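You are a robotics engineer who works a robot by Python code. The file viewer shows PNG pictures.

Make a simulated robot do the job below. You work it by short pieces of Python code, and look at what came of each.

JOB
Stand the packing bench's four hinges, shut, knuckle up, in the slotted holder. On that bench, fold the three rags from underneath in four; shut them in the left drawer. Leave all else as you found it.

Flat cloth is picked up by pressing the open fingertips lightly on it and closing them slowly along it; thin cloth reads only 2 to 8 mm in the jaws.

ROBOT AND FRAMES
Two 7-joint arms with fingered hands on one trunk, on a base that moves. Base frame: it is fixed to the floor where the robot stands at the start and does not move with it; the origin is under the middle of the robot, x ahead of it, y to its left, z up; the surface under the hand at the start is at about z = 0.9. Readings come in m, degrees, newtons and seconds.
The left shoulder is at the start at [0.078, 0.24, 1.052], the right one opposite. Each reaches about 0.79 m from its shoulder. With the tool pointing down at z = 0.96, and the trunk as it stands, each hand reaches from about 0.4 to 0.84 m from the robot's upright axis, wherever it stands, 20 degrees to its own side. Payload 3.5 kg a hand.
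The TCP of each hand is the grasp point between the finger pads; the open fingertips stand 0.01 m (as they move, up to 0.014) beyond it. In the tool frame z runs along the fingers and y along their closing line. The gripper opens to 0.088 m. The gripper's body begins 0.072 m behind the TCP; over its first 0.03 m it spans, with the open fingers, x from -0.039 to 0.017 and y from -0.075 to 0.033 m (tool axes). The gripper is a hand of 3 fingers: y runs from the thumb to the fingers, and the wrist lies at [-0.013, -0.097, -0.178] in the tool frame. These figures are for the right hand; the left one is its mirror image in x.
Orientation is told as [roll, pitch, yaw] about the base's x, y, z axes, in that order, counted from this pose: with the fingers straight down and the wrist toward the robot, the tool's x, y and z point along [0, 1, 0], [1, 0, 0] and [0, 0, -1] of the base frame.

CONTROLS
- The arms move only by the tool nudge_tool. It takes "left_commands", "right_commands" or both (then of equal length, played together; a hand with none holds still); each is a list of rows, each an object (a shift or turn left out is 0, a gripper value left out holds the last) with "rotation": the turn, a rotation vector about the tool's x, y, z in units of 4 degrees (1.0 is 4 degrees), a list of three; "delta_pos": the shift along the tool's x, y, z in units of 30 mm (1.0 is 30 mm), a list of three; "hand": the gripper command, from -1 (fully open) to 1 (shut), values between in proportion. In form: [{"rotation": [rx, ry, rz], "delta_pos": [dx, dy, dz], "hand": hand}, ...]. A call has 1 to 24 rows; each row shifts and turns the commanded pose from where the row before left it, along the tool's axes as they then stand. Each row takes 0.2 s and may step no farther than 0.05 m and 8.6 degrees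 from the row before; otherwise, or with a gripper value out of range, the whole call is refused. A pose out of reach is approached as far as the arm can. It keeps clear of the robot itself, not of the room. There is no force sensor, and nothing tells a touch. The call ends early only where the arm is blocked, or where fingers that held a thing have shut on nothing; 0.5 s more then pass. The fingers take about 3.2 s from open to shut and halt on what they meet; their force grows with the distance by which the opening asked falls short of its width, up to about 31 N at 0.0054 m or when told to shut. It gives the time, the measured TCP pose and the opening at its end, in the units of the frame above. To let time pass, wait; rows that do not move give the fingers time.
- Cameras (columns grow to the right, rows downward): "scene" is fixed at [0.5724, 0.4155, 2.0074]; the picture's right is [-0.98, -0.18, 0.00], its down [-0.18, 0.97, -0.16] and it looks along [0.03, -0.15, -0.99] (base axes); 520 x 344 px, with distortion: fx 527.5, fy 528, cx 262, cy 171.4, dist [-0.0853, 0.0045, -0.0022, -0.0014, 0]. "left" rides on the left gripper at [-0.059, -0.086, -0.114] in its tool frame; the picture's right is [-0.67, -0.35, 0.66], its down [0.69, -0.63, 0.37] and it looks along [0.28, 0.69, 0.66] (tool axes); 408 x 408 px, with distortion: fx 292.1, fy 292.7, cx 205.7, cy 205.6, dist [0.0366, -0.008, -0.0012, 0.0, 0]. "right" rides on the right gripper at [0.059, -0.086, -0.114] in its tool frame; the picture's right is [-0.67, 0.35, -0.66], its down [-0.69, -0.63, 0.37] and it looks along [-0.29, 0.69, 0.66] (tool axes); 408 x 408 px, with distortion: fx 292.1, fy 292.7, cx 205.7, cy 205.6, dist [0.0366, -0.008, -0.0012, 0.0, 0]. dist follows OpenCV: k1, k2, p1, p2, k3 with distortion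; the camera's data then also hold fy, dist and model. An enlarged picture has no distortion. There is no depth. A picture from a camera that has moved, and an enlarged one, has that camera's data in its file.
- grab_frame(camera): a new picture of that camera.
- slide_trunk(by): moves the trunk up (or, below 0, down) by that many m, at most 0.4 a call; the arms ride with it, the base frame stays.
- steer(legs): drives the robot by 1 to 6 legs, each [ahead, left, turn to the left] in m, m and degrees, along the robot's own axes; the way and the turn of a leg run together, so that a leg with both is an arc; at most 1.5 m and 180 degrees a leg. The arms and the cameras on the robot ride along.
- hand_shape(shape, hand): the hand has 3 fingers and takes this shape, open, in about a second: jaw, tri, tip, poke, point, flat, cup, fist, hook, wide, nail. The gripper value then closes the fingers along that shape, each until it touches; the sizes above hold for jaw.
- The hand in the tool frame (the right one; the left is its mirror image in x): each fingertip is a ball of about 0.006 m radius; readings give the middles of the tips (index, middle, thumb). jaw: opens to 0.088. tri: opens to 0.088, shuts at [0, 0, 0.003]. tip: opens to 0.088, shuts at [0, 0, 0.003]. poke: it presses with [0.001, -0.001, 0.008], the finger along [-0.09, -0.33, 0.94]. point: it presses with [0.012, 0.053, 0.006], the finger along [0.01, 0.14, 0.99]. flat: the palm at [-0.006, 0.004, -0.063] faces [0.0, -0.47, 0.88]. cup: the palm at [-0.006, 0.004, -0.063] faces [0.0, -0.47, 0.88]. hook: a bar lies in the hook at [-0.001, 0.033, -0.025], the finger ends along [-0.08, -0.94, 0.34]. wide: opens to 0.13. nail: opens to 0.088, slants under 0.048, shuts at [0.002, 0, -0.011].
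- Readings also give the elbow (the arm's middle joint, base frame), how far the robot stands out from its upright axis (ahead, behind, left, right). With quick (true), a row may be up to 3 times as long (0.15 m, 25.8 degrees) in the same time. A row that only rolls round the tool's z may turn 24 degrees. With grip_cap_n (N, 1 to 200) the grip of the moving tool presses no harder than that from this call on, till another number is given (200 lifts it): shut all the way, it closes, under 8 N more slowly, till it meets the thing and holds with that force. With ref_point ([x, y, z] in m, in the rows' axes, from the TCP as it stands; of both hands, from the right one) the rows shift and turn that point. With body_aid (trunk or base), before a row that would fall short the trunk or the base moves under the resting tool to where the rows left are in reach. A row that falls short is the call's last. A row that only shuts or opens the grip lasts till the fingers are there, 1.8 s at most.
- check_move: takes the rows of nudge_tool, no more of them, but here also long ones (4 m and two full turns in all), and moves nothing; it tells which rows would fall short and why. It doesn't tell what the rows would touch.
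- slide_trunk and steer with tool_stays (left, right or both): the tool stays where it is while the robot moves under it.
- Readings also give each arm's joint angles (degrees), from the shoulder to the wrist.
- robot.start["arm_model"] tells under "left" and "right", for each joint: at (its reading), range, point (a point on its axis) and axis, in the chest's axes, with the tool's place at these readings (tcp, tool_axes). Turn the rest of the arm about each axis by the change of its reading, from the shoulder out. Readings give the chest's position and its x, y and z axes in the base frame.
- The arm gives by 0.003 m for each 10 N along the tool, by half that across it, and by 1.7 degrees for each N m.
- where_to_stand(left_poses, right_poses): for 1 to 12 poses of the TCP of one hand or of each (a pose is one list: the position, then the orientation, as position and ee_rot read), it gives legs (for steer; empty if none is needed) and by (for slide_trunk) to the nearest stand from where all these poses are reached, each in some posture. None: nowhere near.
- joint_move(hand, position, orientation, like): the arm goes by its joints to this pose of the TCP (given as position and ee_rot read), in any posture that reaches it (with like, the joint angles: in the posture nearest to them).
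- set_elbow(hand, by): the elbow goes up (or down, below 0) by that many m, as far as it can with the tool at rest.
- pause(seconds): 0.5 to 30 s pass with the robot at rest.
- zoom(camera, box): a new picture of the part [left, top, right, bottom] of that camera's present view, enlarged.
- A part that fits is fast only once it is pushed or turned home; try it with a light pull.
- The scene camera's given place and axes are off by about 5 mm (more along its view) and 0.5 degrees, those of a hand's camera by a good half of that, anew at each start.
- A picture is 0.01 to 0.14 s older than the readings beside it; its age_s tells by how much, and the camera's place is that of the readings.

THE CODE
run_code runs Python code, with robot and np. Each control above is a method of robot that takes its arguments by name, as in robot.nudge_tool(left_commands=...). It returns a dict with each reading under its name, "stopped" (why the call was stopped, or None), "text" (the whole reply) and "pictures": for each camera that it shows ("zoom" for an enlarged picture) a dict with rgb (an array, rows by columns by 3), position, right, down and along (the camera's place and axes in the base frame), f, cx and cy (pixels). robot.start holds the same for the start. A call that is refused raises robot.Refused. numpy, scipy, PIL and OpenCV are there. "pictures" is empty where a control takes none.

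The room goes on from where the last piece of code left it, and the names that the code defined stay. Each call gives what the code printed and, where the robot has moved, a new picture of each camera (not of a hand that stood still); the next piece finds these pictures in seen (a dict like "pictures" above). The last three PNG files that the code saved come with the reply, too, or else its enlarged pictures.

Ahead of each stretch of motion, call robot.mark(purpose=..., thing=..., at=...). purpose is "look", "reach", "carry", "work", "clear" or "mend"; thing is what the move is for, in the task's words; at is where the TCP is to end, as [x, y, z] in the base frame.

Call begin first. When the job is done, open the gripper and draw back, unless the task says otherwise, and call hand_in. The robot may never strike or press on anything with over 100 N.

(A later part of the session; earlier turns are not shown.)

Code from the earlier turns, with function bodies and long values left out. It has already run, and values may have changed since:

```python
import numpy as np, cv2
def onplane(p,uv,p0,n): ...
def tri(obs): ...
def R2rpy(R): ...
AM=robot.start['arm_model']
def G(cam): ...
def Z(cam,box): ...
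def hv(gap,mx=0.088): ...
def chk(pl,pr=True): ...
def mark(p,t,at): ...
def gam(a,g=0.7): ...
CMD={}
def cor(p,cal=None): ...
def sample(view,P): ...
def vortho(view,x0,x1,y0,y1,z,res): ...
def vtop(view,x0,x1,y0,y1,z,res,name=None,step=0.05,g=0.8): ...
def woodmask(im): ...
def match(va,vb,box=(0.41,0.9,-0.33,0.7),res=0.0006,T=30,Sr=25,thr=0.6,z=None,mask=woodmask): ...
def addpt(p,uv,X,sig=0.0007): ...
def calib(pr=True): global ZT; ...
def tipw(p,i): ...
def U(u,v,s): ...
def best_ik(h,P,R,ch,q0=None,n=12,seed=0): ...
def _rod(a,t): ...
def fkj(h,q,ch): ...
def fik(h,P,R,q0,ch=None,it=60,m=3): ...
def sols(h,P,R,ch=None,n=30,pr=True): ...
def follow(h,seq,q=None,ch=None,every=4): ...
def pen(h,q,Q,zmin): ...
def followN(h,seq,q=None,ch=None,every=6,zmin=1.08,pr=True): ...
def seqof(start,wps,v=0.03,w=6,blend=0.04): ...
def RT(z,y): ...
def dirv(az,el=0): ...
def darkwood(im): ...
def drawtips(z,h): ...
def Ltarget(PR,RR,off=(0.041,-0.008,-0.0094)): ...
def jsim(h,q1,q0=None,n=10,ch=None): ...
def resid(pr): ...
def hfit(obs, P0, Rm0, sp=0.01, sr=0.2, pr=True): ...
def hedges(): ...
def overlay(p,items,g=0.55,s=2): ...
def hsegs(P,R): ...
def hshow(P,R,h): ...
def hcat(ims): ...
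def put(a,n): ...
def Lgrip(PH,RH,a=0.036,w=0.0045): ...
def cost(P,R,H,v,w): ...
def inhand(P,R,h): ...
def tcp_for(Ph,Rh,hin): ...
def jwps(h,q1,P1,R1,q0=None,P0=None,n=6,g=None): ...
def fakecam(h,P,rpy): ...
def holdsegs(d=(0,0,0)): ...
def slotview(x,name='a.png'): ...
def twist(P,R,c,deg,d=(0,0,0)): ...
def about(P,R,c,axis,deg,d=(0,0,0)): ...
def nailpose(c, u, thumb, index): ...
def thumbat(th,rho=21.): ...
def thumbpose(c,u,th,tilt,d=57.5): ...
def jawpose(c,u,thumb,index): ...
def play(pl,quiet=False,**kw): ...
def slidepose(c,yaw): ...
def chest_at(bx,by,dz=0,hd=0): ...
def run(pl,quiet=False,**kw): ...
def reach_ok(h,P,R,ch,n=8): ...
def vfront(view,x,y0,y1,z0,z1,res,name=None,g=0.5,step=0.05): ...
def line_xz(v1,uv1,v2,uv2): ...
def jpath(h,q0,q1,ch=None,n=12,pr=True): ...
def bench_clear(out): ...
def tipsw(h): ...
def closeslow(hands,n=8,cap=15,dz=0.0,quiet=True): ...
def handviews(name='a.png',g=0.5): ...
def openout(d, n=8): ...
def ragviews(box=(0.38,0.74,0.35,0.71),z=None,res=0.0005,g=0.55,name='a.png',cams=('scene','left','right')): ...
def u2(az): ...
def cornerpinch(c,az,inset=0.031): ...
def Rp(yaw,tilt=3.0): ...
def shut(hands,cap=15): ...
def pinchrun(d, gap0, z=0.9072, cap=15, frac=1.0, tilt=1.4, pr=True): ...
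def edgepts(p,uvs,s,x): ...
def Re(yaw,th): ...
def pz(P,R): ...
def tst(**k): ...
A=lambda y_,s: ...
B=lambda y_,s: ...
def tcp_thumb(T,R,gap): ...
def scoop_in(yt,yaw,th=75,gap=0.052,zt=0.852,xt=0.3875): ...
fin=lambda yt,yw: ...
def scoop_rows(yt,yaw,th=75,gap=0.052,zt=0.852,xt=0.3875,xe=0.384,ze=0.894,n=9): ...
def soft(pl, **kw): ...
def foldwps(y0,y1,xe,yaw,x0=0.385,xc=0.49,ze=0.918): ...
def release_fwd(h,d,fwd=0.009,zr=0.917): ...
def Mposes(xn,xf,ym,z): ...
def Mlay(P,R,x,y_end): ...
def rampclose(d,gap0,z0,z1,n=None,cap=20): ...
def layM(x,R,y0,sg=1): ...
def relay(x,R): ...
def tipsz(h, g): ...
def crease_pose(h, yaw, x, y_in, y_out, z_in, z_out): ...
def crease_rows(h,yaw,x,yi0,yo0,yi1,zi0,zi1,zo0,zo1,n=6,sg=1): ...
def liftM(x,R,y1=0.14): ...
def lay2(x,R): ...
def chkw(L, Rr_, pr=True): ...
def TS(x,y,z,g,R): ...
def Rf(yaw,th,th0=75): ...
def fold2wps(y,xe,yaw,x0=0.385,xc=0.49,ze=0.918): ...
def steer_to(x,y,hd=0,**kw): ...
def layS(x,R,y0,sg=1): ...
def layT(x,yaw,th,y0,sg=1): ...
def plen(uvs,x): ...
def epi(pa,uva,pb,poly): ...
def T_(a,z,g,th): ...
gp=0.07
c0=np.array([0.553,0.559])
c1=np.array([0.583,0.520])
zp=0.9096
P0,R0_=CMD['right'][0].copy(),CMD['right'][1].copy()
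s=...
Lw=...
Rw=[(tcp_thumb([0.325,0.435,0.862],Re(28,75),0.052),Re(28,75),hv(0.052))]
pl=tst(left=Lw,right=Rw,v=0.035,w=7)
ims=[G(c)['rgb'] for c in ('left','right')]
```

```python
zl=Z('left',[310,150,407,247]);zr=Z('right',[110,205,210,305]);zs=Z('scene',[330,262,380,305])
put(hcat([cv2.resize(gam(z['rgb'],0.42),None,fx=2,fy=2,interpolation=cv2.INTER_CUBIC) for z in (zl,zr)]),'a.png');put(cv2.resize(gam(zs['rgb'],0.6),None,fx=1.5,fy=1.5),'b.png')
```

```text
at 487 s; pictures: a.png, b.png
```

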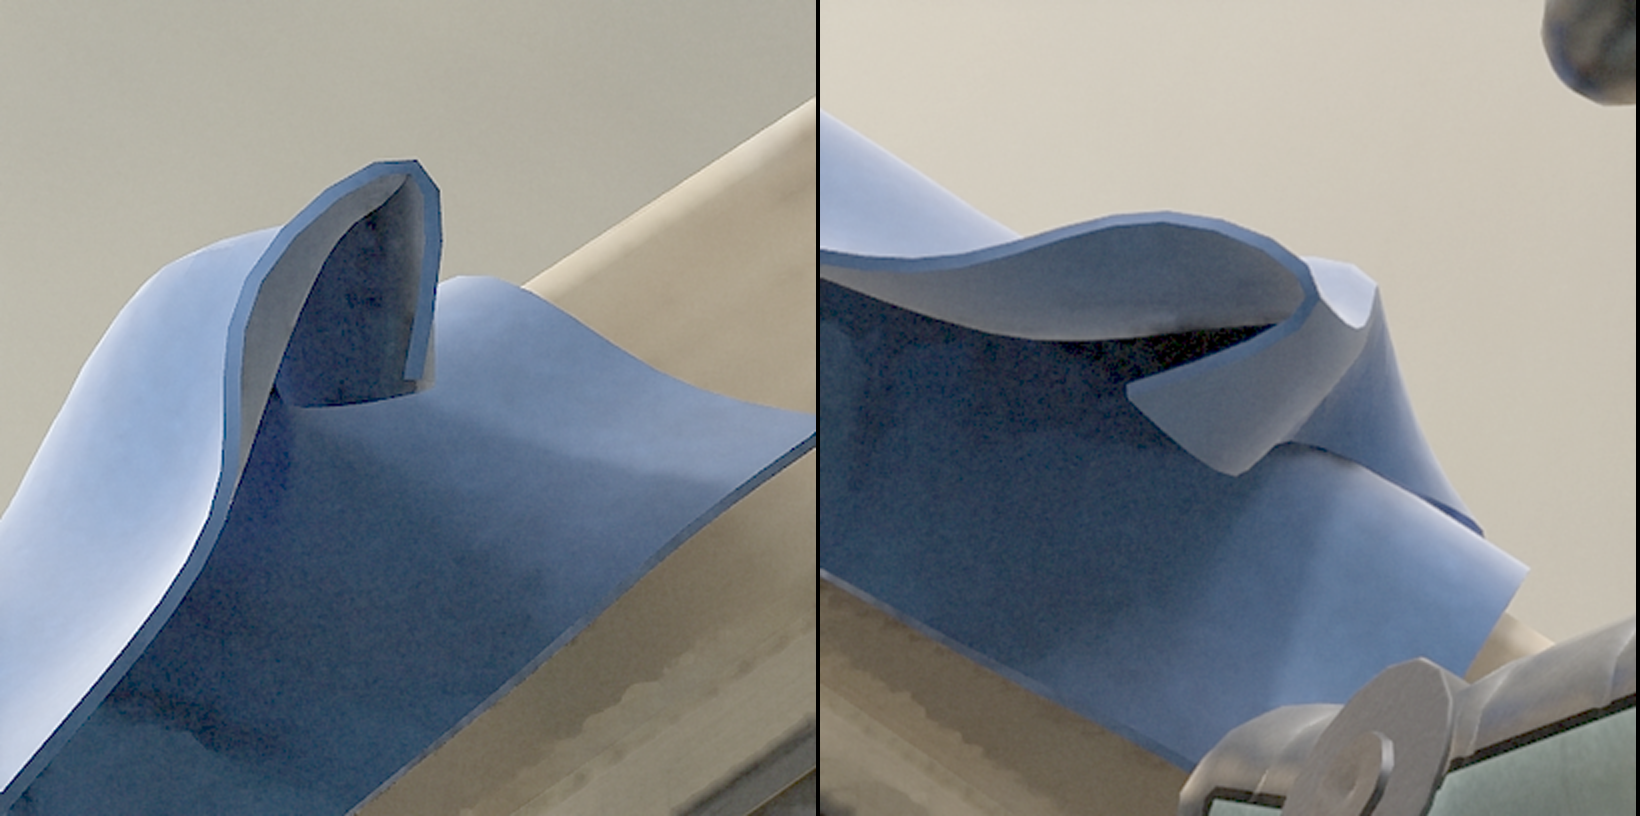

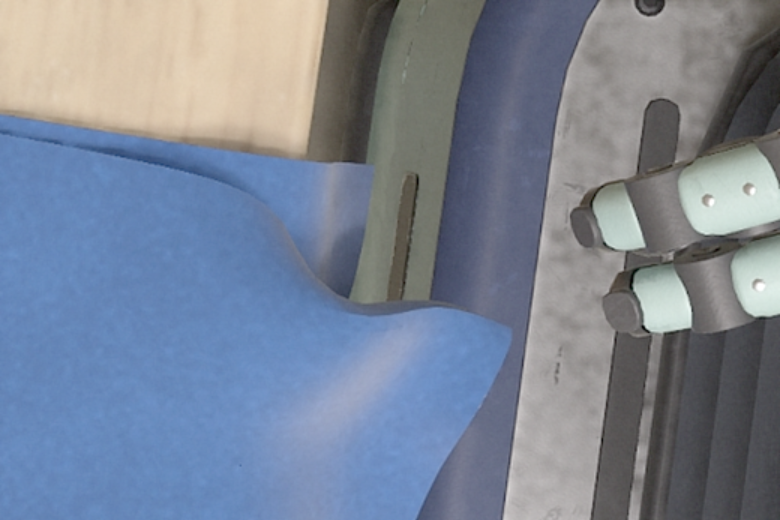

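```python
print('tip',tri([(cor(zl),U(412,380,2)),(cor(zr),U(1130-820,388,2))]))
print('apex',tri([(cor(zl),U(425,175,2)),(cor(zr),U(1312-820,290,2))]))
ee=[(1130,388),(1230,355),(1312,290),(1260,240),(1165,215),(1060,240),(940,263),(820,258)];ee=[(a-820,b) for a,b in ee]
for uv in [(330,200),(255,275),(230,380),(215,510),(150,625)]: print('end edge',epi(cor(zl),U(*uv,2),cor(zr),ee))
pl_,pr_=G('left'),G('right')
print('crease corner',tri([(cor(pl_),(516/2,602/2)),(cor(pr_),((862-820)/2,415/2))]))
print('under corner',onplane(cor(pl_),(815/2,404/2),[0.383,0,0],[1,0,0]),onplane(cor(pl_),(680/2,510/2),[0.383,0,0],[1,0,0]),onplane(cor(pl_),(600/2,565/2),[0.382,0,0],[1,0,0]))
print(tipsw('right'),tipsw('left'))
```

```text
tip (array([0.36251506, 0.46409784, 0.88698062]), [0.0009815782968354027, 0.0009815782968352973])
apex (array([0.35446761, 0.45572852, 0.89765322]), [0.0015283084192400825, 0.001528308419239739])
end edge (array([0.3494, 0.4664, 0.8964]), 1e-05)
end edge (array([0.3728, 0.4601, 0.9032]), 4e-05)
end edge (array([0.3809, 0.4638, 0.8996]), 1e-05)
end edge (array([0.3594, 0.4847, 0.8849]), 2e-05)
end edge (array([0.3667, 0.4909, 0.8835]), 0.00104)
crease corner (array([0.37440033, 0.55286145, 0.86996171]), [0.001201517315513533, 0.001201517315513528])
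under corner [0.383      0.43083701 0.87016748] [0.383      0.49152468 0.86585844] [0.382      0.52370542 0.86535658]
[[0.33916377 0.44555825 0.92255882]
 [0.34655035 0.43238318 0.92348929]
 [0.3273073  0.43286257 0.86235497]] [[0.34354121 0.55644429 0.92138403]
 [0.34891624 0.56967371 0.92193319]
 [0.33111388 0.57045678 0.85850731]]
at 487 s; pictures: none, as the robot has not moved
```

```python
g_=0.05
def TT(x,y,z,yaw,th=70): return (tcp_thumb([x,y,z],Re(yaw,th),g_),Re(yaw,th),hv(g_))
wp=[TT(0.342,0.472,0.862,18),TT(0.368,0.483,0.866,15),TT(0.372,0.482,0.895,15),TT(0.374,0.474,0.913,15),TT(0.374,0.448,0.917,16),TT(0.368,0.424,0.912,20),TT(0.345,0.418,0.89,25,73),TT(0.330,0.428,0.862,28,75)]
pl=tst(right=wp,v=0.016,w=5,blend=0.008)
```

```text
16 right hand would fall short: row 2, 3, 4, 5 (row 2: the arm would meet the robot's body; short by 0.006 m and 2.0 degrees; another posture of the arm reaches the last pose; with body_aid the robot looks for a place from which the rows are in reach)
at 487 s; pictures: scene
```

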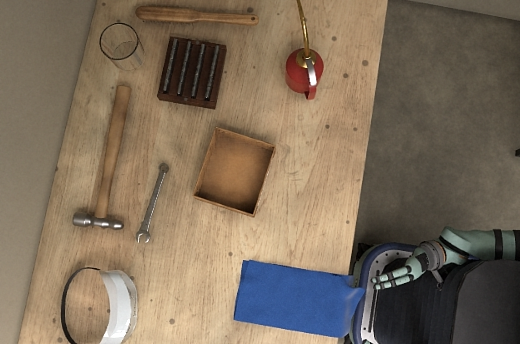

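```python
for yw,th in [(22,70),(22,60),(18,55),(26,70)]:
    wp=[TT(0.344,0.470,0.862,yw+3,th+4),TT(0.369,0.484,0.866,yw,th),TT(0.372,0.483,0.895,yw,th),TT(0.374,0.474,0.913,yw,th),TT(0.374,0.448,0.917,yw,th),TT(0.368,0.424,0.912,yw+2,th),TT(0.345,0.418,0.89,25,73),TT(0.330,0.428,0.862,28,75)]
    print(yw,th,end=' ');pl=tst(right=wp,v=0.016,w=5,blend=0.008)
```

```text
22 70 16 right hand would fall short: row 4, 5 (row 4: the arm would meet the robot's body; short by 0.013 m and 2.0 degrees; another posture of the arm reaches the last pose; with body_aid the robot looks for a place from which the rows are in reach)
22 60 17 right hand would fall short: row 5 (row 5: the arm would meet the robot's body; short by 0.006 m and 1.0 degrees; another posture of the arm reaches the last pose; with body_aid the robot looks for a place from which the rows are in reach)
18 55 19 right hand would fall short: row 4, 5, 6 (row 4: the arm would meet the robot's body; short by 0.013 m and 5.0 degrees; another posture of the arm reaches the last pose; with body_aid the robot looks for a place from which the rows are in reach)
26 70 16 every row is in reach
at 487 s; pictures: scene
```

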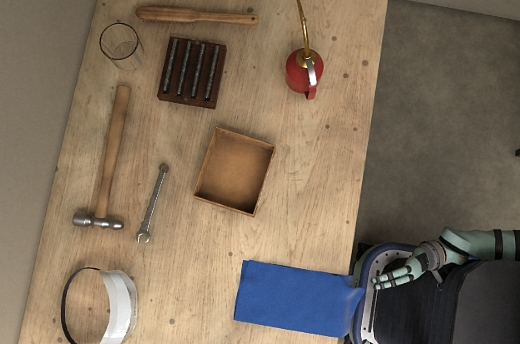

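```python
mark('mend','blue rag',pl['right'][-1][0])
r=soft(pl)
o=ragviews((0.33,0.65,0.41,0.63),name='a.png',res=0.0004,cams=('scene',))
zl=Z('left',[210,140,407,337]);zr=Z('right',[10,140,230,360])
put(hcat([cv2.resize(gam(z['rgb'],0.42),None,fx=2,fy=2,interpolation=cv2.INTER_CUBIC) for z in (zl,zr)]),'b.png')
```

```text
right gap 0.0499 tips [[5.4, 29.9, 2.8], [-8.7, 31.2, 2.7], [0.5, -30.8, 2.7]] [0.3366 0.4291 0.8932] off [ 1.3 -1.7  0.3] q [-29.3, -0.6, -16.0, 104.2, 158.3, -50.9, -136.8]
at 491 s; pictures: scene, right, a.png, b.png
```

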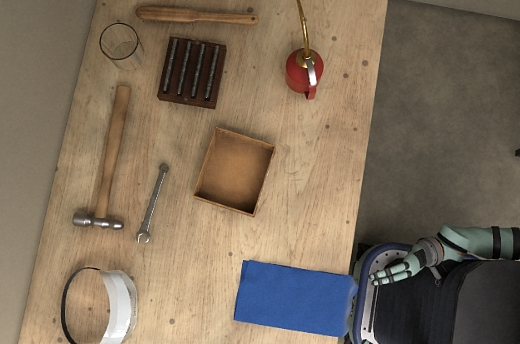

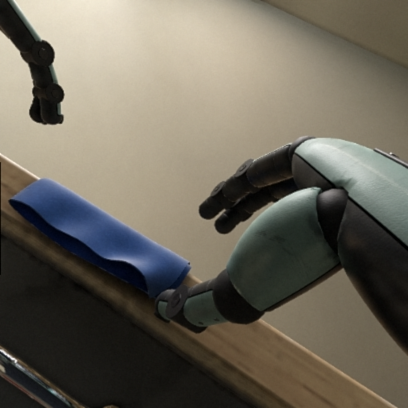

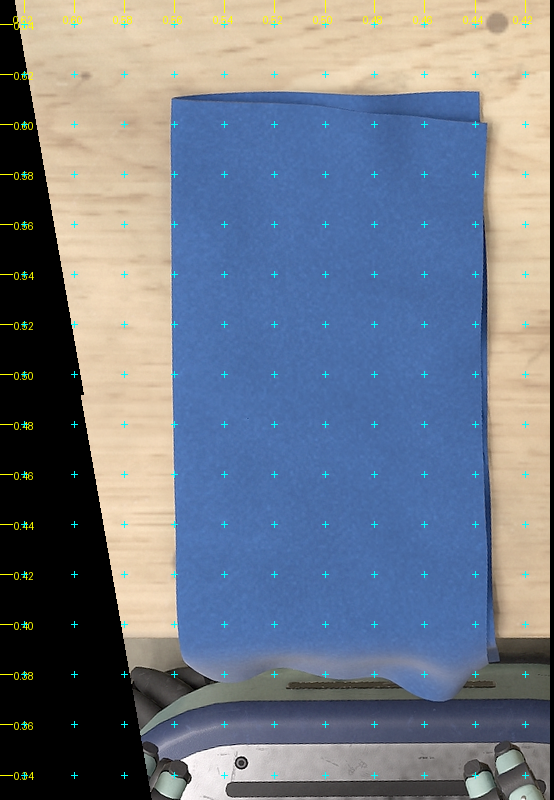

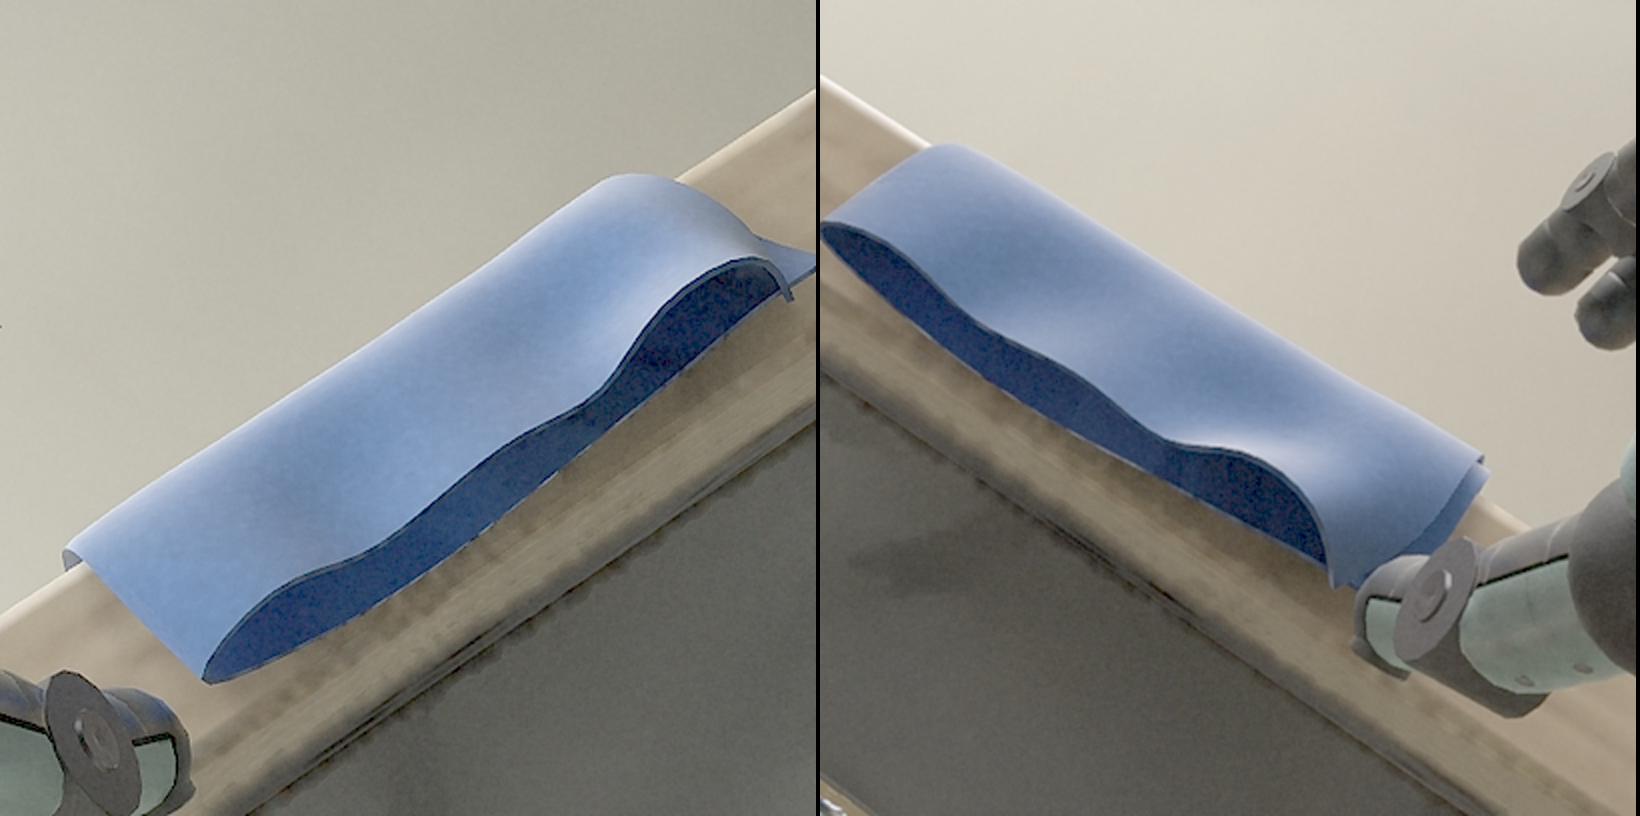

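```python
def scoop2(yt,yaw,th=75,xe=0.382,ze=0.893,zt=0.852,g0=0.052):
    R=Re(yaw,th);u=np.array([np.cos(np.radians(yaw)),np.sin(np.radians(yaw))])
    pre=[(0.392-0.04*u[0],yt-0.04*u[1],zt+0.002,g0),(0.392-0.02*u[0],yt-0.02*u[1],zt,g0),(0.389,yt-0.002*u[1],zt,g0),(0.392,yt,zt+0.001,g0)]
    up=[(0.390,0.857,g0-0.005),(0.3875,0.862,g0-0.010),(0.386,0.867,g0-0.016),(0.385,0.872,g0-0.021),(0.385,0.877,g0-0.027),(0.3845,0.882,g0-0.032),(0.384,0.886,g0-0.038),(xe+0.001,ze-0.003,0.009),(xe,ze,0.004)]
    s=[TS(x,y,z,g,R) for x,y,z,g in pre]+[TS(x,yt,z,g,R) for x,z,g in up]
    s[-1]=(s[-1][0],R,1.0);return s+[s[-1]]*2
ytl,ytr=0.545,0.449
pl={'left':scoop2(ytl,-28),'right':scoop2(ytr,28)}
print(chk(pl,False)['text'][:300])
```

```text
every row is in reach
left fingertips at the last pose, as now bent (base frame): [[0.391, 0.534, 0.932], [0.396, 0.546, 0.932], [0.377, 0.547, 0.869]]
right fingertips at the last pose, as now bent (base frame): [[0.39, 0.457, 0.93], [0.397, 0.445, 0.931], [0.379, 0.446, 0.871]]
at 491 s; pictures: scene
```

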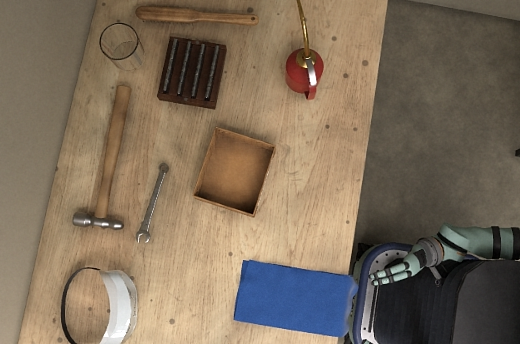

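```python
mark('reach','blue rag',pl['left'][-1][0])
r=soft(pl,grip_cap_n=15)
o=ragviews((0.33,0.65,0.41,0.63),name='a.png',res=0.0004,cams=('scene',))
zl=Z('left',[160,90,407,337]);zr=Z('right',[0,90,247,337])
put(hcat([cv2.resize(gam(z['rgb'],0.42),None,fx=2,fy=2,interpolation=cv2.INTER_CUBIC) for z in (zl,zr)]),'b.png')
```

```text
left gap 0.0 tips [[-4.4, 4.2, 4.2], [8.6, 4.8, 5.3], [0.0, -8.2, 4.2]] [0.3815 0.5425 0.9024] off [-0.5 -2.5  0.8] q [-19.7, -1.8, -22.5, 99.8, 161.5, -40.7, -148.3]
right gap 0.0 tips [[5.0, 2.8, 4.0], [-10.2, 4.5, 4.2], [0.5, -10.0, 4.9]] [0.3823 0.4471 0.9025] off [ 0.3 -1.9  0.9] q [-21.1, -0.7, -17.7, 101.8, 158.2, -42.8, -140.6]
at 495 s; pictures: scene, right, left, a.png, b.png
```

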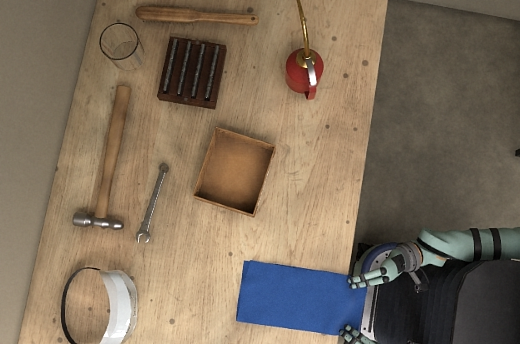

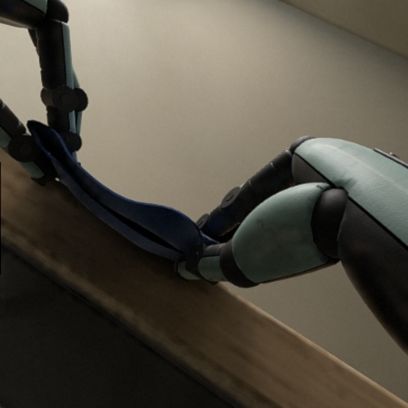

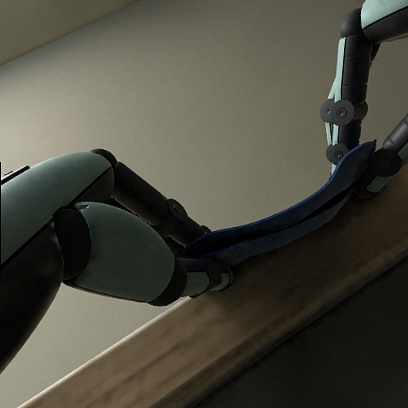

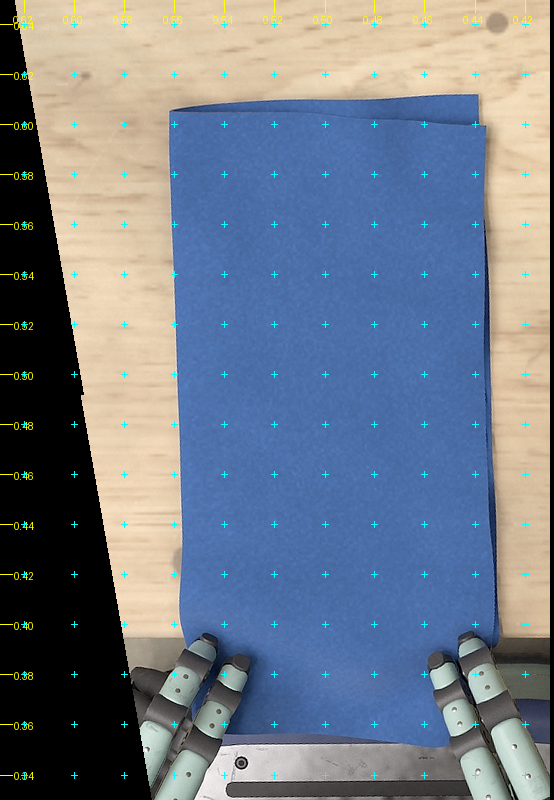

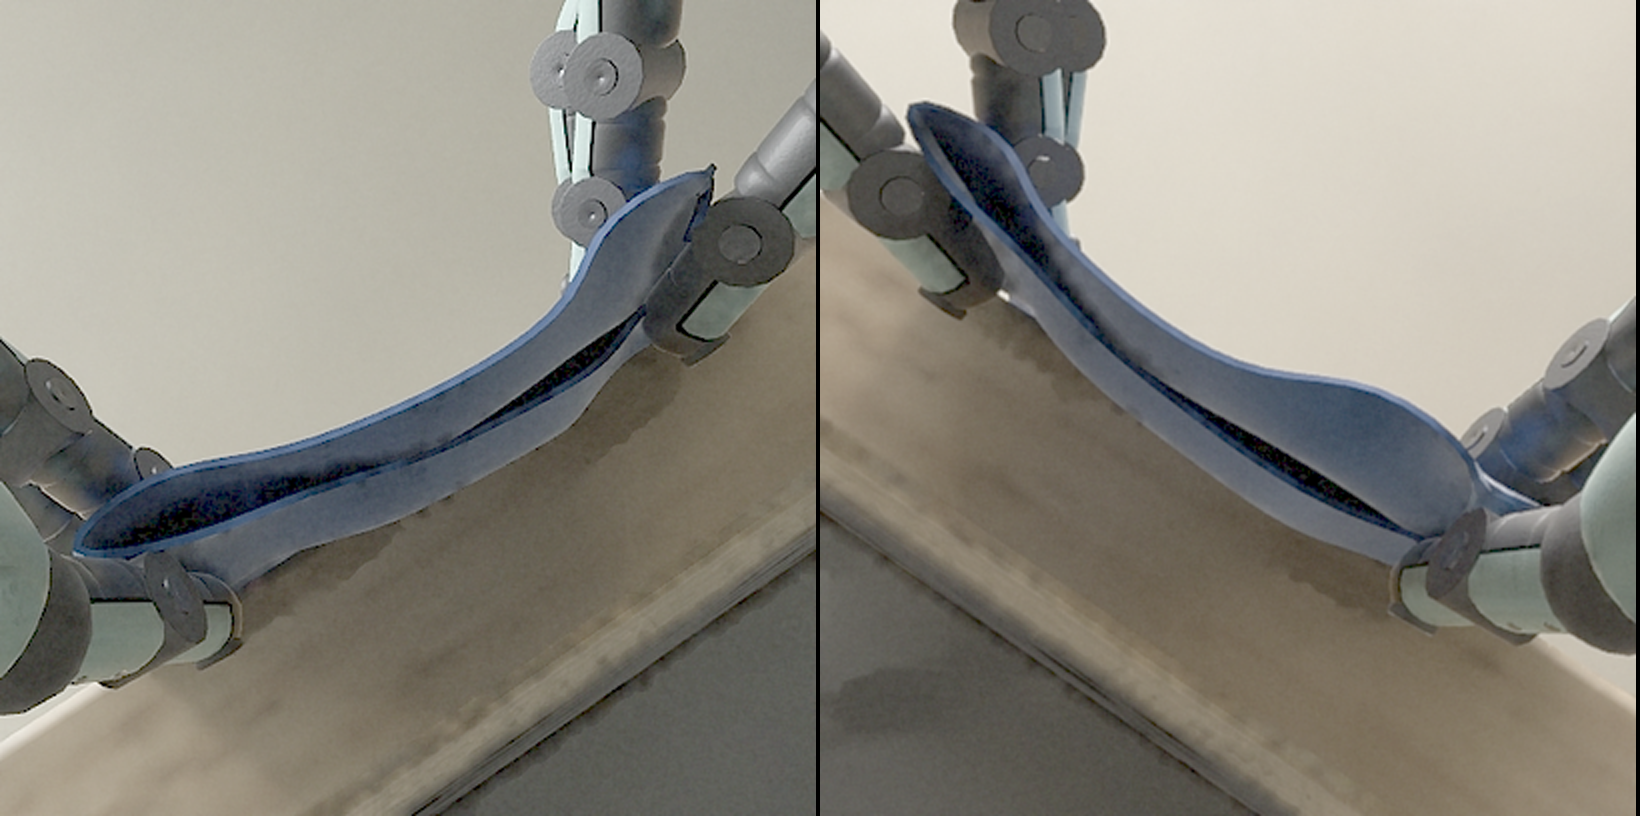

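```python
def fold2wps(y0,y1,xe,yaw,x0=0.384,xc=0.485,ze=0.918):
    y=lambda t:y0+(y1-y0)*t
    return [([x0+0.002,y(0),0.925],Rf(yaw,68)),([xc-0.047,y(.25),0.972],Rf(yaw,42)),([xc+0.003,y(.5),0.989],Rf(yaw,18)),([xe-0.036,y(.8),0.966],Rf(yaw,-2)),([xe-0.004,y(1),ze+0.004],Rf(yaw,-12))]
yl,yr=CMD['left'][0][1],CMD['right'][0][1]
pl=tst(left=fold2wps(yl,yl+0.004,0.576,-28),right=fold2wps(yr,yr+0.004,0.577,28),v=0.018,w=6,lock=True)
print(R2rpy(pl['left'][-1][1]))
```

```text
18 every row is in reach
[-28.45097919  10.23336391  -7.09254388]
at 495 s; pictures: scene
```

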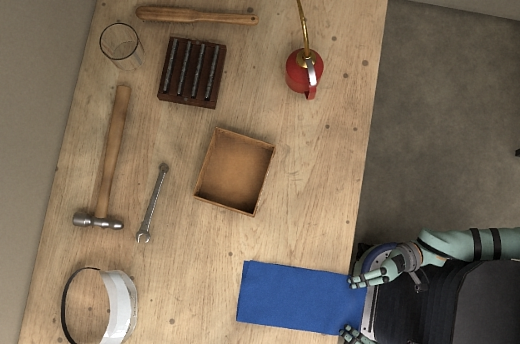

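```python
mark('work','blue rag',pl['left'][-1][0])
r=soft(pl)
o=ragviews((0.45,0.65,0.40,0.60),name='a.png',res=0.0004)
ims=[G(c)['rgb'] for c in ('left','right')]
put(hcat([cv2.resize(gam(i,0.5),None,fx=2,fy=2) for i in ims]),'b.png')
```

```text
left gap 0.0 tips [[-5.1, 3.2, 4.2], [8.4, 2.7, 3.6], [1.4, -8.1, 3.2]] [0.5727 0.5466 0.922 ] off [ 0.7 -2.4  0. ] q [106.7, 29.6, -135.9, 81.7, 163.3, -1.1, 16.5]
right gap 0.0 tips [[3.8, 5.2, 4.2], [-8.7, 2.8, 3.2], [-1.0, -9.6, 4.2]] [0.5749 0.453  0.9216] off [ 1.9 -0.  -0.4] q [105.3, 34.0, -135.0, 83.1, 164.9, -1.7, 11.8]
at 500 s; pictures: scene, right, left, a.png, b.png
```

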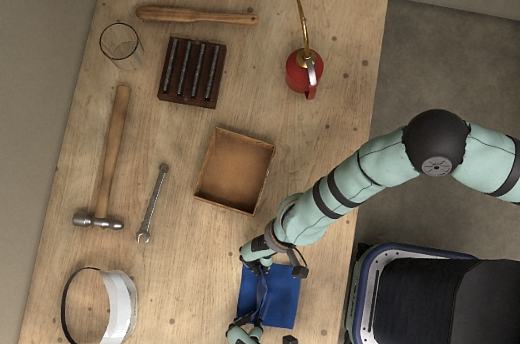

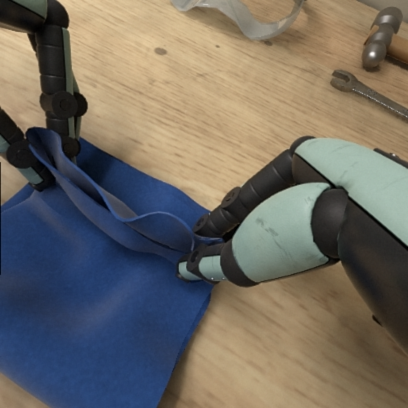

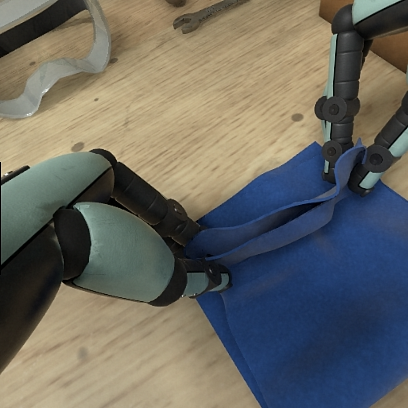

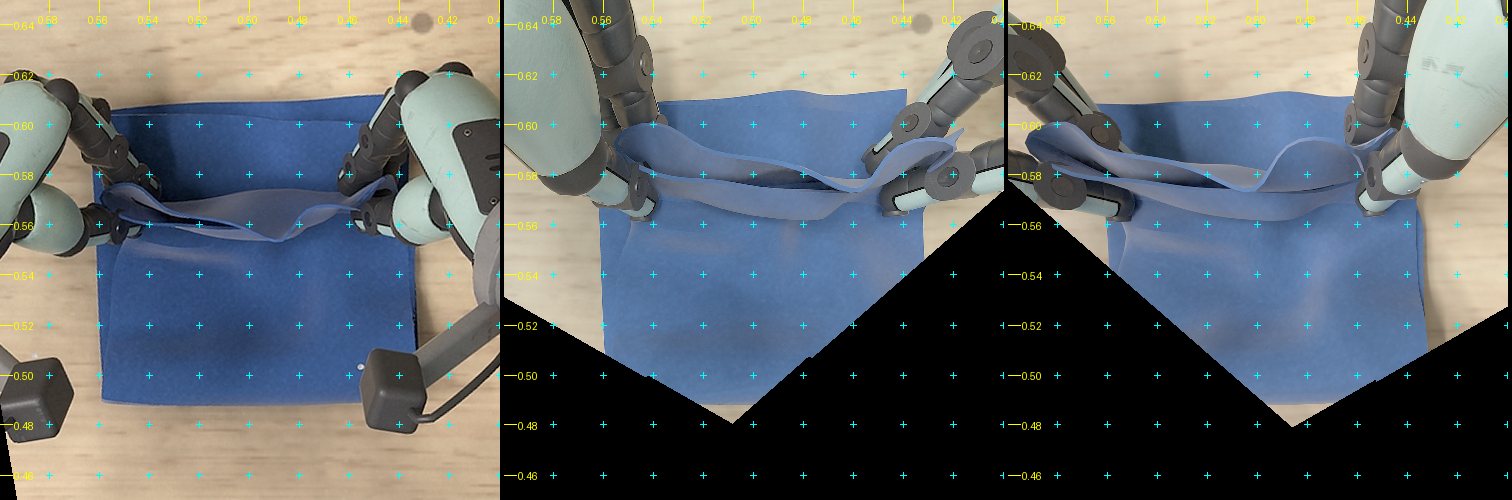

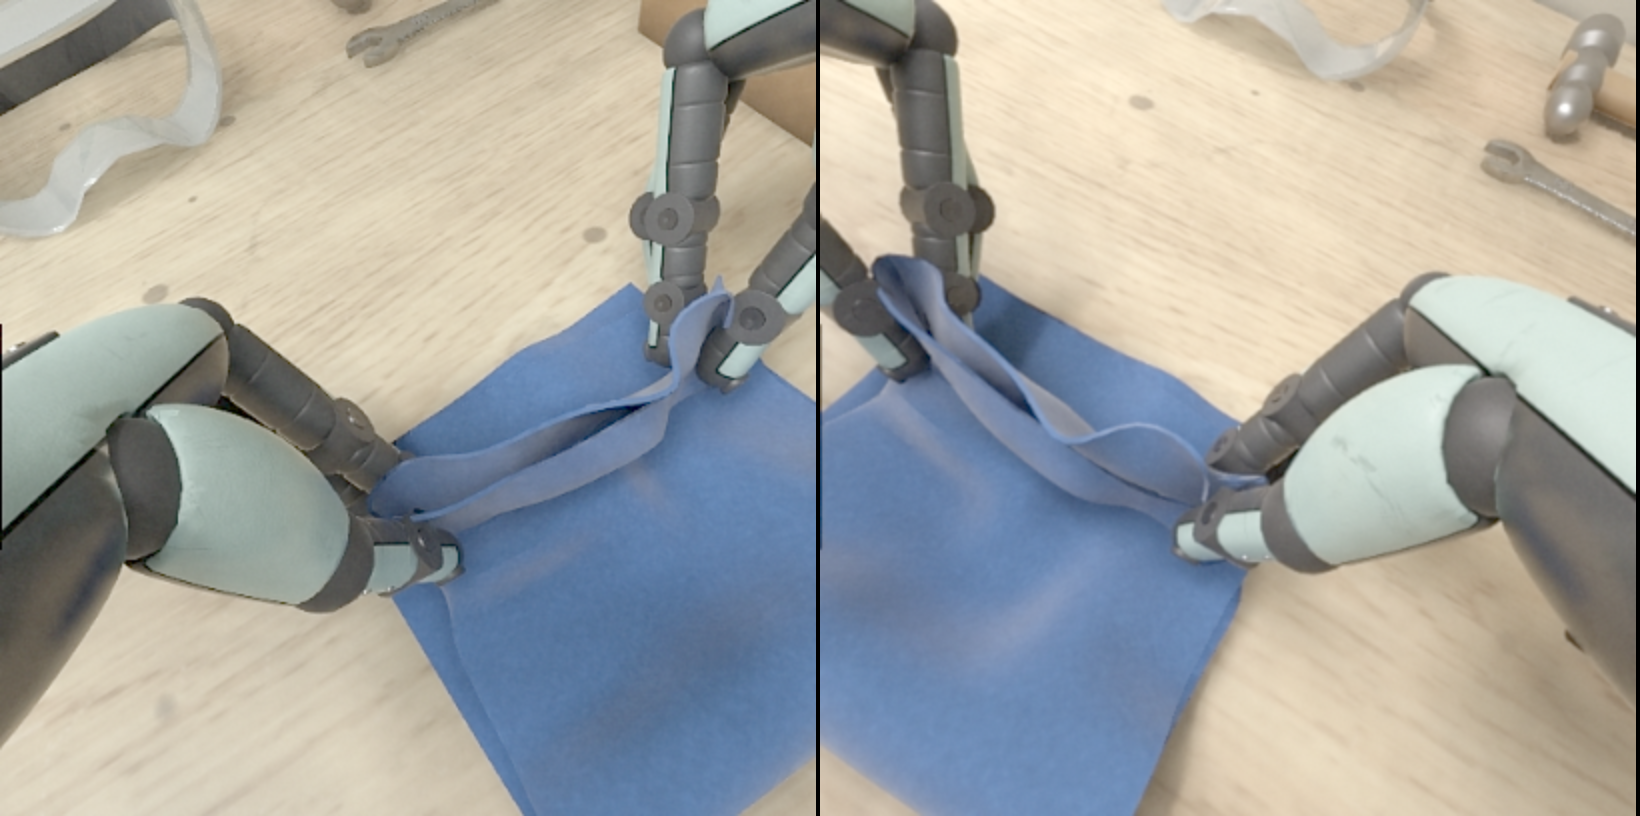

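```python
def release2(h,yaw,zr=0.920,fwd=0.0):
    P,R=CMD[h];P1=P+[fwd,0,0];P1[2]=zr;s=[]
    for a,g_,dz in [(0.002,0.014,0),(0.006,0.02,0),(0.011,0.024,0.001),(0.019,0.026,0.001),(0.029,0.026,0.002),(0.038,0.026,0.006),(0.041,0.028,0.022)]:
        s.append((P1+[a,0,dz],R,hv(g_)))
    return s
pl={'left':release2('left',-28),'right':release2('right',28)}
print(chk(pl,False)['text'][:200])
mark('clear','blue rag',pl['left'][-1][0])
r=soft(pl)
o=ragviews((0.45,0.65,0.40,0.60),name='a.png',res=0.0004)
```

```text
every row is in reach
left fingertips at the last pose, as now bent (base frame): [[0.615, 0.541, 0.94], [0.615, 0.552, 0.934], [0.605, 0.548, 0.94]]
right fingertips at the last pose, as now bent (ba
left gap 0.0281 tips [[-5.0, 19.8, 2.9], [9.5, 20.3, 2.5], [0.0, -21.1, 2.1]] [0.6132 0.5473 0.9423] off [ 0.2 -1.7  0.3] q [102.5, 30.7, -127.7, 70.3, 148.8, -14.1, 32.1]
right gap 0.029 tips [[4.6, 19.8, 3.2], [-10.2, 19.9, 3.2], [0.9, -20.4, 2.0]] [0.6152 0.4537 0.9416] off [ 1.2  0.7 -0.4] q [101.0, 34.8, -126.2, 71.7, 147.5, -14.8, 30.5]
at 502 s; pictures: scene, right, left, a.png
```

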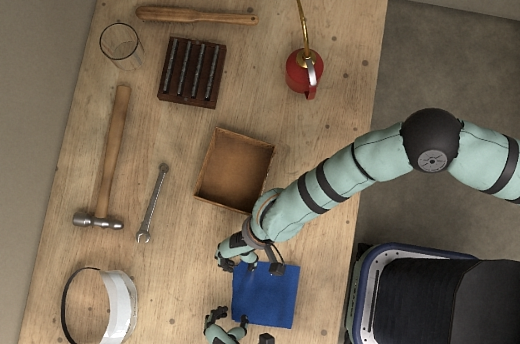

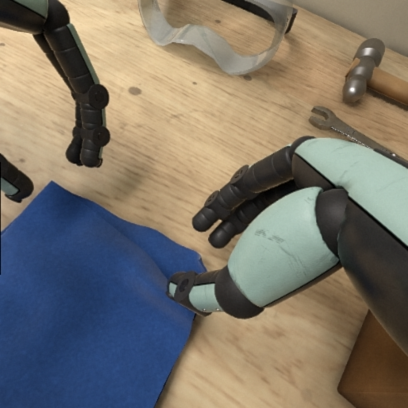

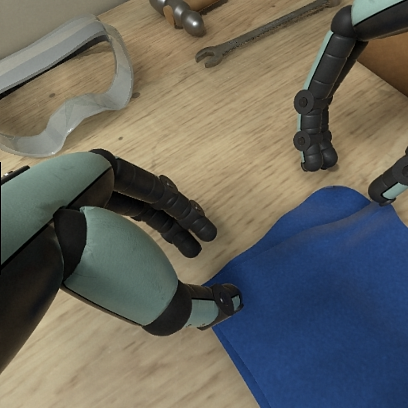

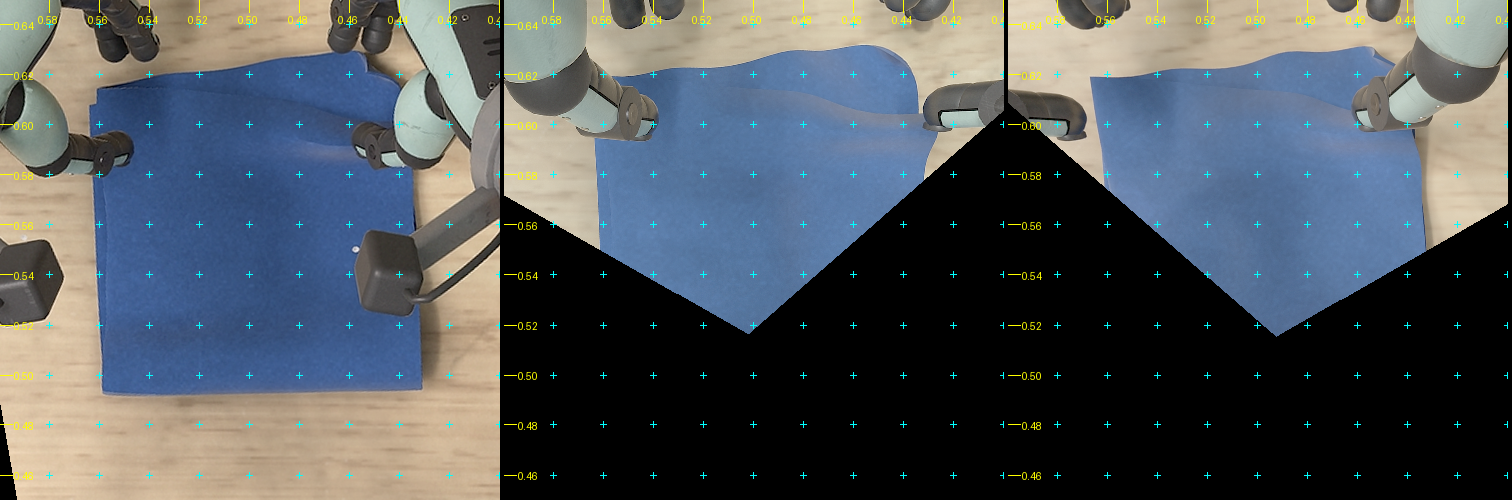

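```python
gp=0.05;RP=Rp(15,1.3)
pl=tst(right=[([0.60,0.458,0.958],Rf(22,-6),hv(0.04)),([0.563,0.469,0.945],RP,hv(gp)),([0.561,0.470,0.925],RP,hv(gp))],
       left=[([0.60,0.56,0.975],Rf(-25,-8),hv(0.04)),([0.53,0.66,1.03],Rp(-15,0)),([0.47,0.76,1.045],Rp(-5,0))],v=0.03,w=6)
mark('reach','blue rag',[0.561,0.47,0.912])
run(pl)
o=ragviews((0.45,0.65,0.40,0.60),name='a.png',res=0.0004,cams=('scene','right'));print(tipsw('right'))
```

```text
12 right hand would fall short: row 6, 7, 8, 9, 10 (row 6: joint 3, 5 at its end (1 is at the shoulder); short by 0.007 m and 4.0 degrees; another posture of the arm reaches the last pose; with body_aid the robot looks for a place from which the rows are in reach)
right hand would fall short: row 6, 7, 8, 9, 10 (row 6: joint 3, 5 at its end (1 is at the shoulder); short by 0.007 m and 4.0 degrees; another posture of the arm reaches the last pose; with body_aid the robot looks for a place from which the rows are in reach)
left fingertips at the last pose, as now bent (base frame): [[0.49, 0.751, 1.043], [0.491, 0.765, 1.043], [0.45, 0.76, 1.044]]
right fingertips at the last pose, as now bent (base frame): [[0.58, 0.48, 0.923], [0.584, 0.465, 0.922], [0.542, 0.464, 0.923]]
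Traceback (most recent call last):
  File "code251", line 5, in <module>
    run(pl)
    ~~~^^^^
  File "code112", line 4, in run
    print(r['text']);raise RuntimeError('would fall short; nothing moved')
                     ^^^^^^^^^^^^^^^^^^^^^^^^^^^^^^^^^^^^^^^^^^^^^^^^^^^^^
RuntimeError: would fall short; nothing moved
at 502 s; pictures: scene
```

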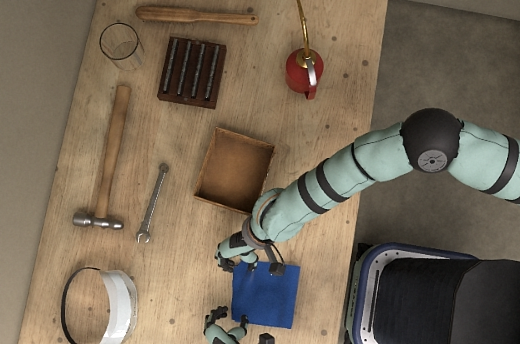

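```python
print(np.array(AM['right']['range']).tolist())
for y0,y1 in [(30,30),(45,45),(60,60),(0,0),(45,20)]:
    RP=Rp(y0,1.3)
    print(y0,end=' ')
    pl=tst(right=[([0.60,0.462,0.958],Rf(26,-6),hv(0.04)),([0.563,0.479,0.945],RP,hv(gp)),([0.561,0.480,0.912],RP,hv(gp)),([0.50,0.45,0.912],RP),([0.445,0.38,0.912],RP),([0.438,0.183,0.912],RP)],v=0.04,w=8)
sols('right',[0.561,0.47,0.912],Rp(30,1));
```

```text
[[-66.0, 170.0], [-23.0, 147.0], [-147.0, 147.0], [2.0, 144.0], [-164.0, 164.0], [-164.0, 164.0], [-172.0, 172.0]]
30 17 right hand would fall short: row 7 (row 7: joint 3, 5 at its end (1 is at the shoulder); short by 0.009 m and 4.0 degrees; another posture of the arm reaches the last pose; with body_aid the robot looks for a place from which the rows are in reach)
45 19 every row is in reach
60 20 every row is in reach
0 16 right hand would fall short: row 4, 5, 6 (row 4: joint 3, 5 at its end (1 is at the shoulder); short by 0.012 m and 8.0 degrees; another posture of the arm reaches the last pose; with body_aid the robot looks for a place from which the rows are in reach)
45 19 every row is in reach
    [ 108.   28. -132.   89.   43.  -21.  110.] elb [0.37 0.26 1.31] wr [0.48 0.41 1.09]
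    [  78.   40.  -88.   90. -144.   51. -137.] elb [0.35 0.17 1.19] wr [0.48 0.41 1.09]
    [  56.   32.  -55.   89. -160.   72. -166.] elb [0.31 0.17 1.08] wr [0.48 0.41 1.09]
    [ 36. -20.   9.  88. 146.  97. 126.] elb [0.21 0.39 0.99] wr [0.48 0.41 1.09]
    [ 35.  -5.  -7.  88.  37. -96.  20.] elb [0.23 0.32 0.98] wr [0.48 0.41 1.09]
at 502 s; pictures: scene
```

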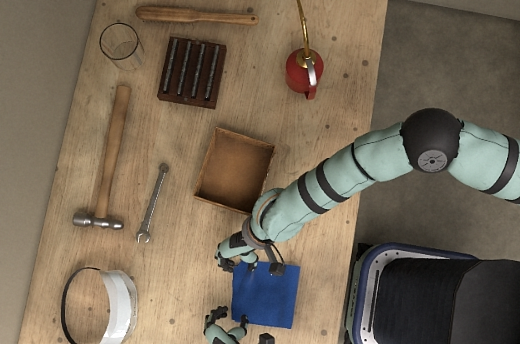

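```python
RP=Rp(45,1.3);c=np.array([0.553,0.476]);zp=0.9118
pl=tst(right=[([0.60,0.462,0.958],Rf(26,-6),hv(0.04)),([c[0]+0.002,c[1],0.945],RP,hv(gp)),([c[0],c[1],0.922],RP,hv(gp))],
       left=[([0.60,0.56,0.975],Rf(-25,-8),hv(0.04)),([0.53,0.66,1.03],Rp(-25,0)),([0.47,0.76,1.045],Rp(-20,0))],v=0.03,w=6.5)
mark('reach','blue rag',[c[0],c[1],zp])
run(pl)
r=soft({'right':[(np.array([c[0],c[1],0.915]),RP,hv(gp)),(np.array([c[0],c[1],zp]),RP,hv(gp))]})
o=ragviews((0.45,0.65,0.40,0.60),name='a.png',res=0.0004,cams=('scene','right'));print(tipsw('right'))
```

```text
12 every row is in reach
t 506.2 stopped: None base [0.0169, 0.5078, 0.6] trunk [-0.301, 0.154]
  left [0.4704, 0.7587, 1.0447] [0.1, 0.1, -20.1] gap 0.0391 jaw q [109.2, 85.3, -116.0, 125.5, 74.6, -42.0, 67.6] elb [0.205, 0.991, 1.351] | off mm [ 0.4 -1.3 -0.3] deg 0.2
  right [0.5536, 0.4764, 0.9223] [0.3, -1.0, 45.4] gap 0.0501 jaw q [116.0, 21.3, -147.4, 88.2, 120.0, 11.9, 16.9] elb [0.356, 0.307, 1.34] | off mm [0.6 0.4 0.3] deg 0.6
right gap 0.0504 tips [[5.3, 30.5, 2.9], [-8.9, 29.9, 2.8], [-1.6, -31.5, 2.7]] [0.5536 0.4766 0.9141] off [0.6 0.6 2.3] q [114.4, 21.0, -146.9, 86.9, 121.4, 11.5, 15.1]
[[0.57126021 0.50207826 0.91170722]
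 [0.58094969 0.49168001 0.91172344]
 [0.53264394 0.45309073 0.91089721]]
at 507 s; pictures: scene, right, left, a.png
```

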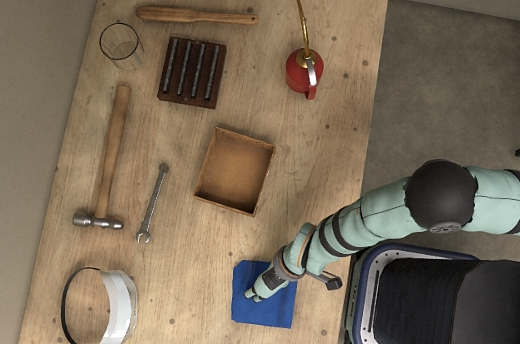

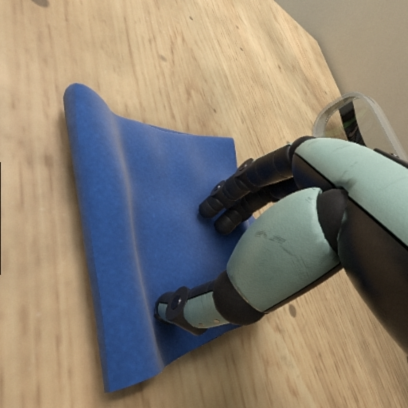

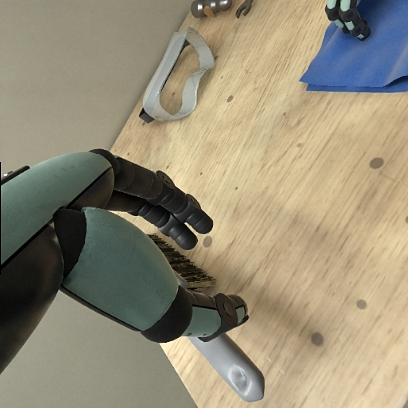

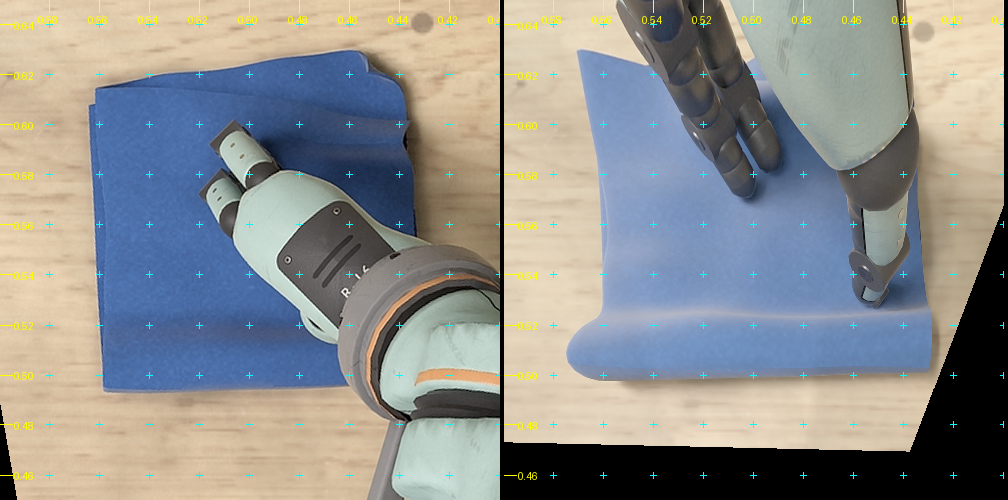

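```python
zp=0.9126
pl=tst(right=[([0.495,0.447,zp],RP),([0.437,0.375,zp],RP),([0.430,0.178,zp],RP)],v=0.022,blend=0.04)
mark('carry','blue rag',[0.430,0.178,zp])
run(pl)
o=ragviews((0.33,0.55,0.09,0.31),name='a.png',res=0.0004,cams=('scene','right'))
```

```text
18 every row is in reach
t 511.1 stopped: None base [0.0169, 0.5078, 0.6] trunk [-0.301, 0.154]
  left [0.4703, 0.758, 1.0454] [0.2, 0.1, -20.1] gap 0.0391 jaw q [110.3, 84.8, -117.5, 125.2, 74.4, -41.2, 67.6] elb [0.206, 0.99, 1.354] | off mm [ 0.3 -2.   0.4] deg 0.2
  right [0.4326, 0.1768, 0.914] [0.3, -0.9, 45.4] gap 0.049 jaw q [87.4, 89.1, -122.4, 110.9, 135.3, -10.8, -47.9] elb [0.191, 0.004, 1.297] | off mm [ 2.6 -1.2  1.4] deg 0.6
at 511 s; pictures: scene, right, a.png
```

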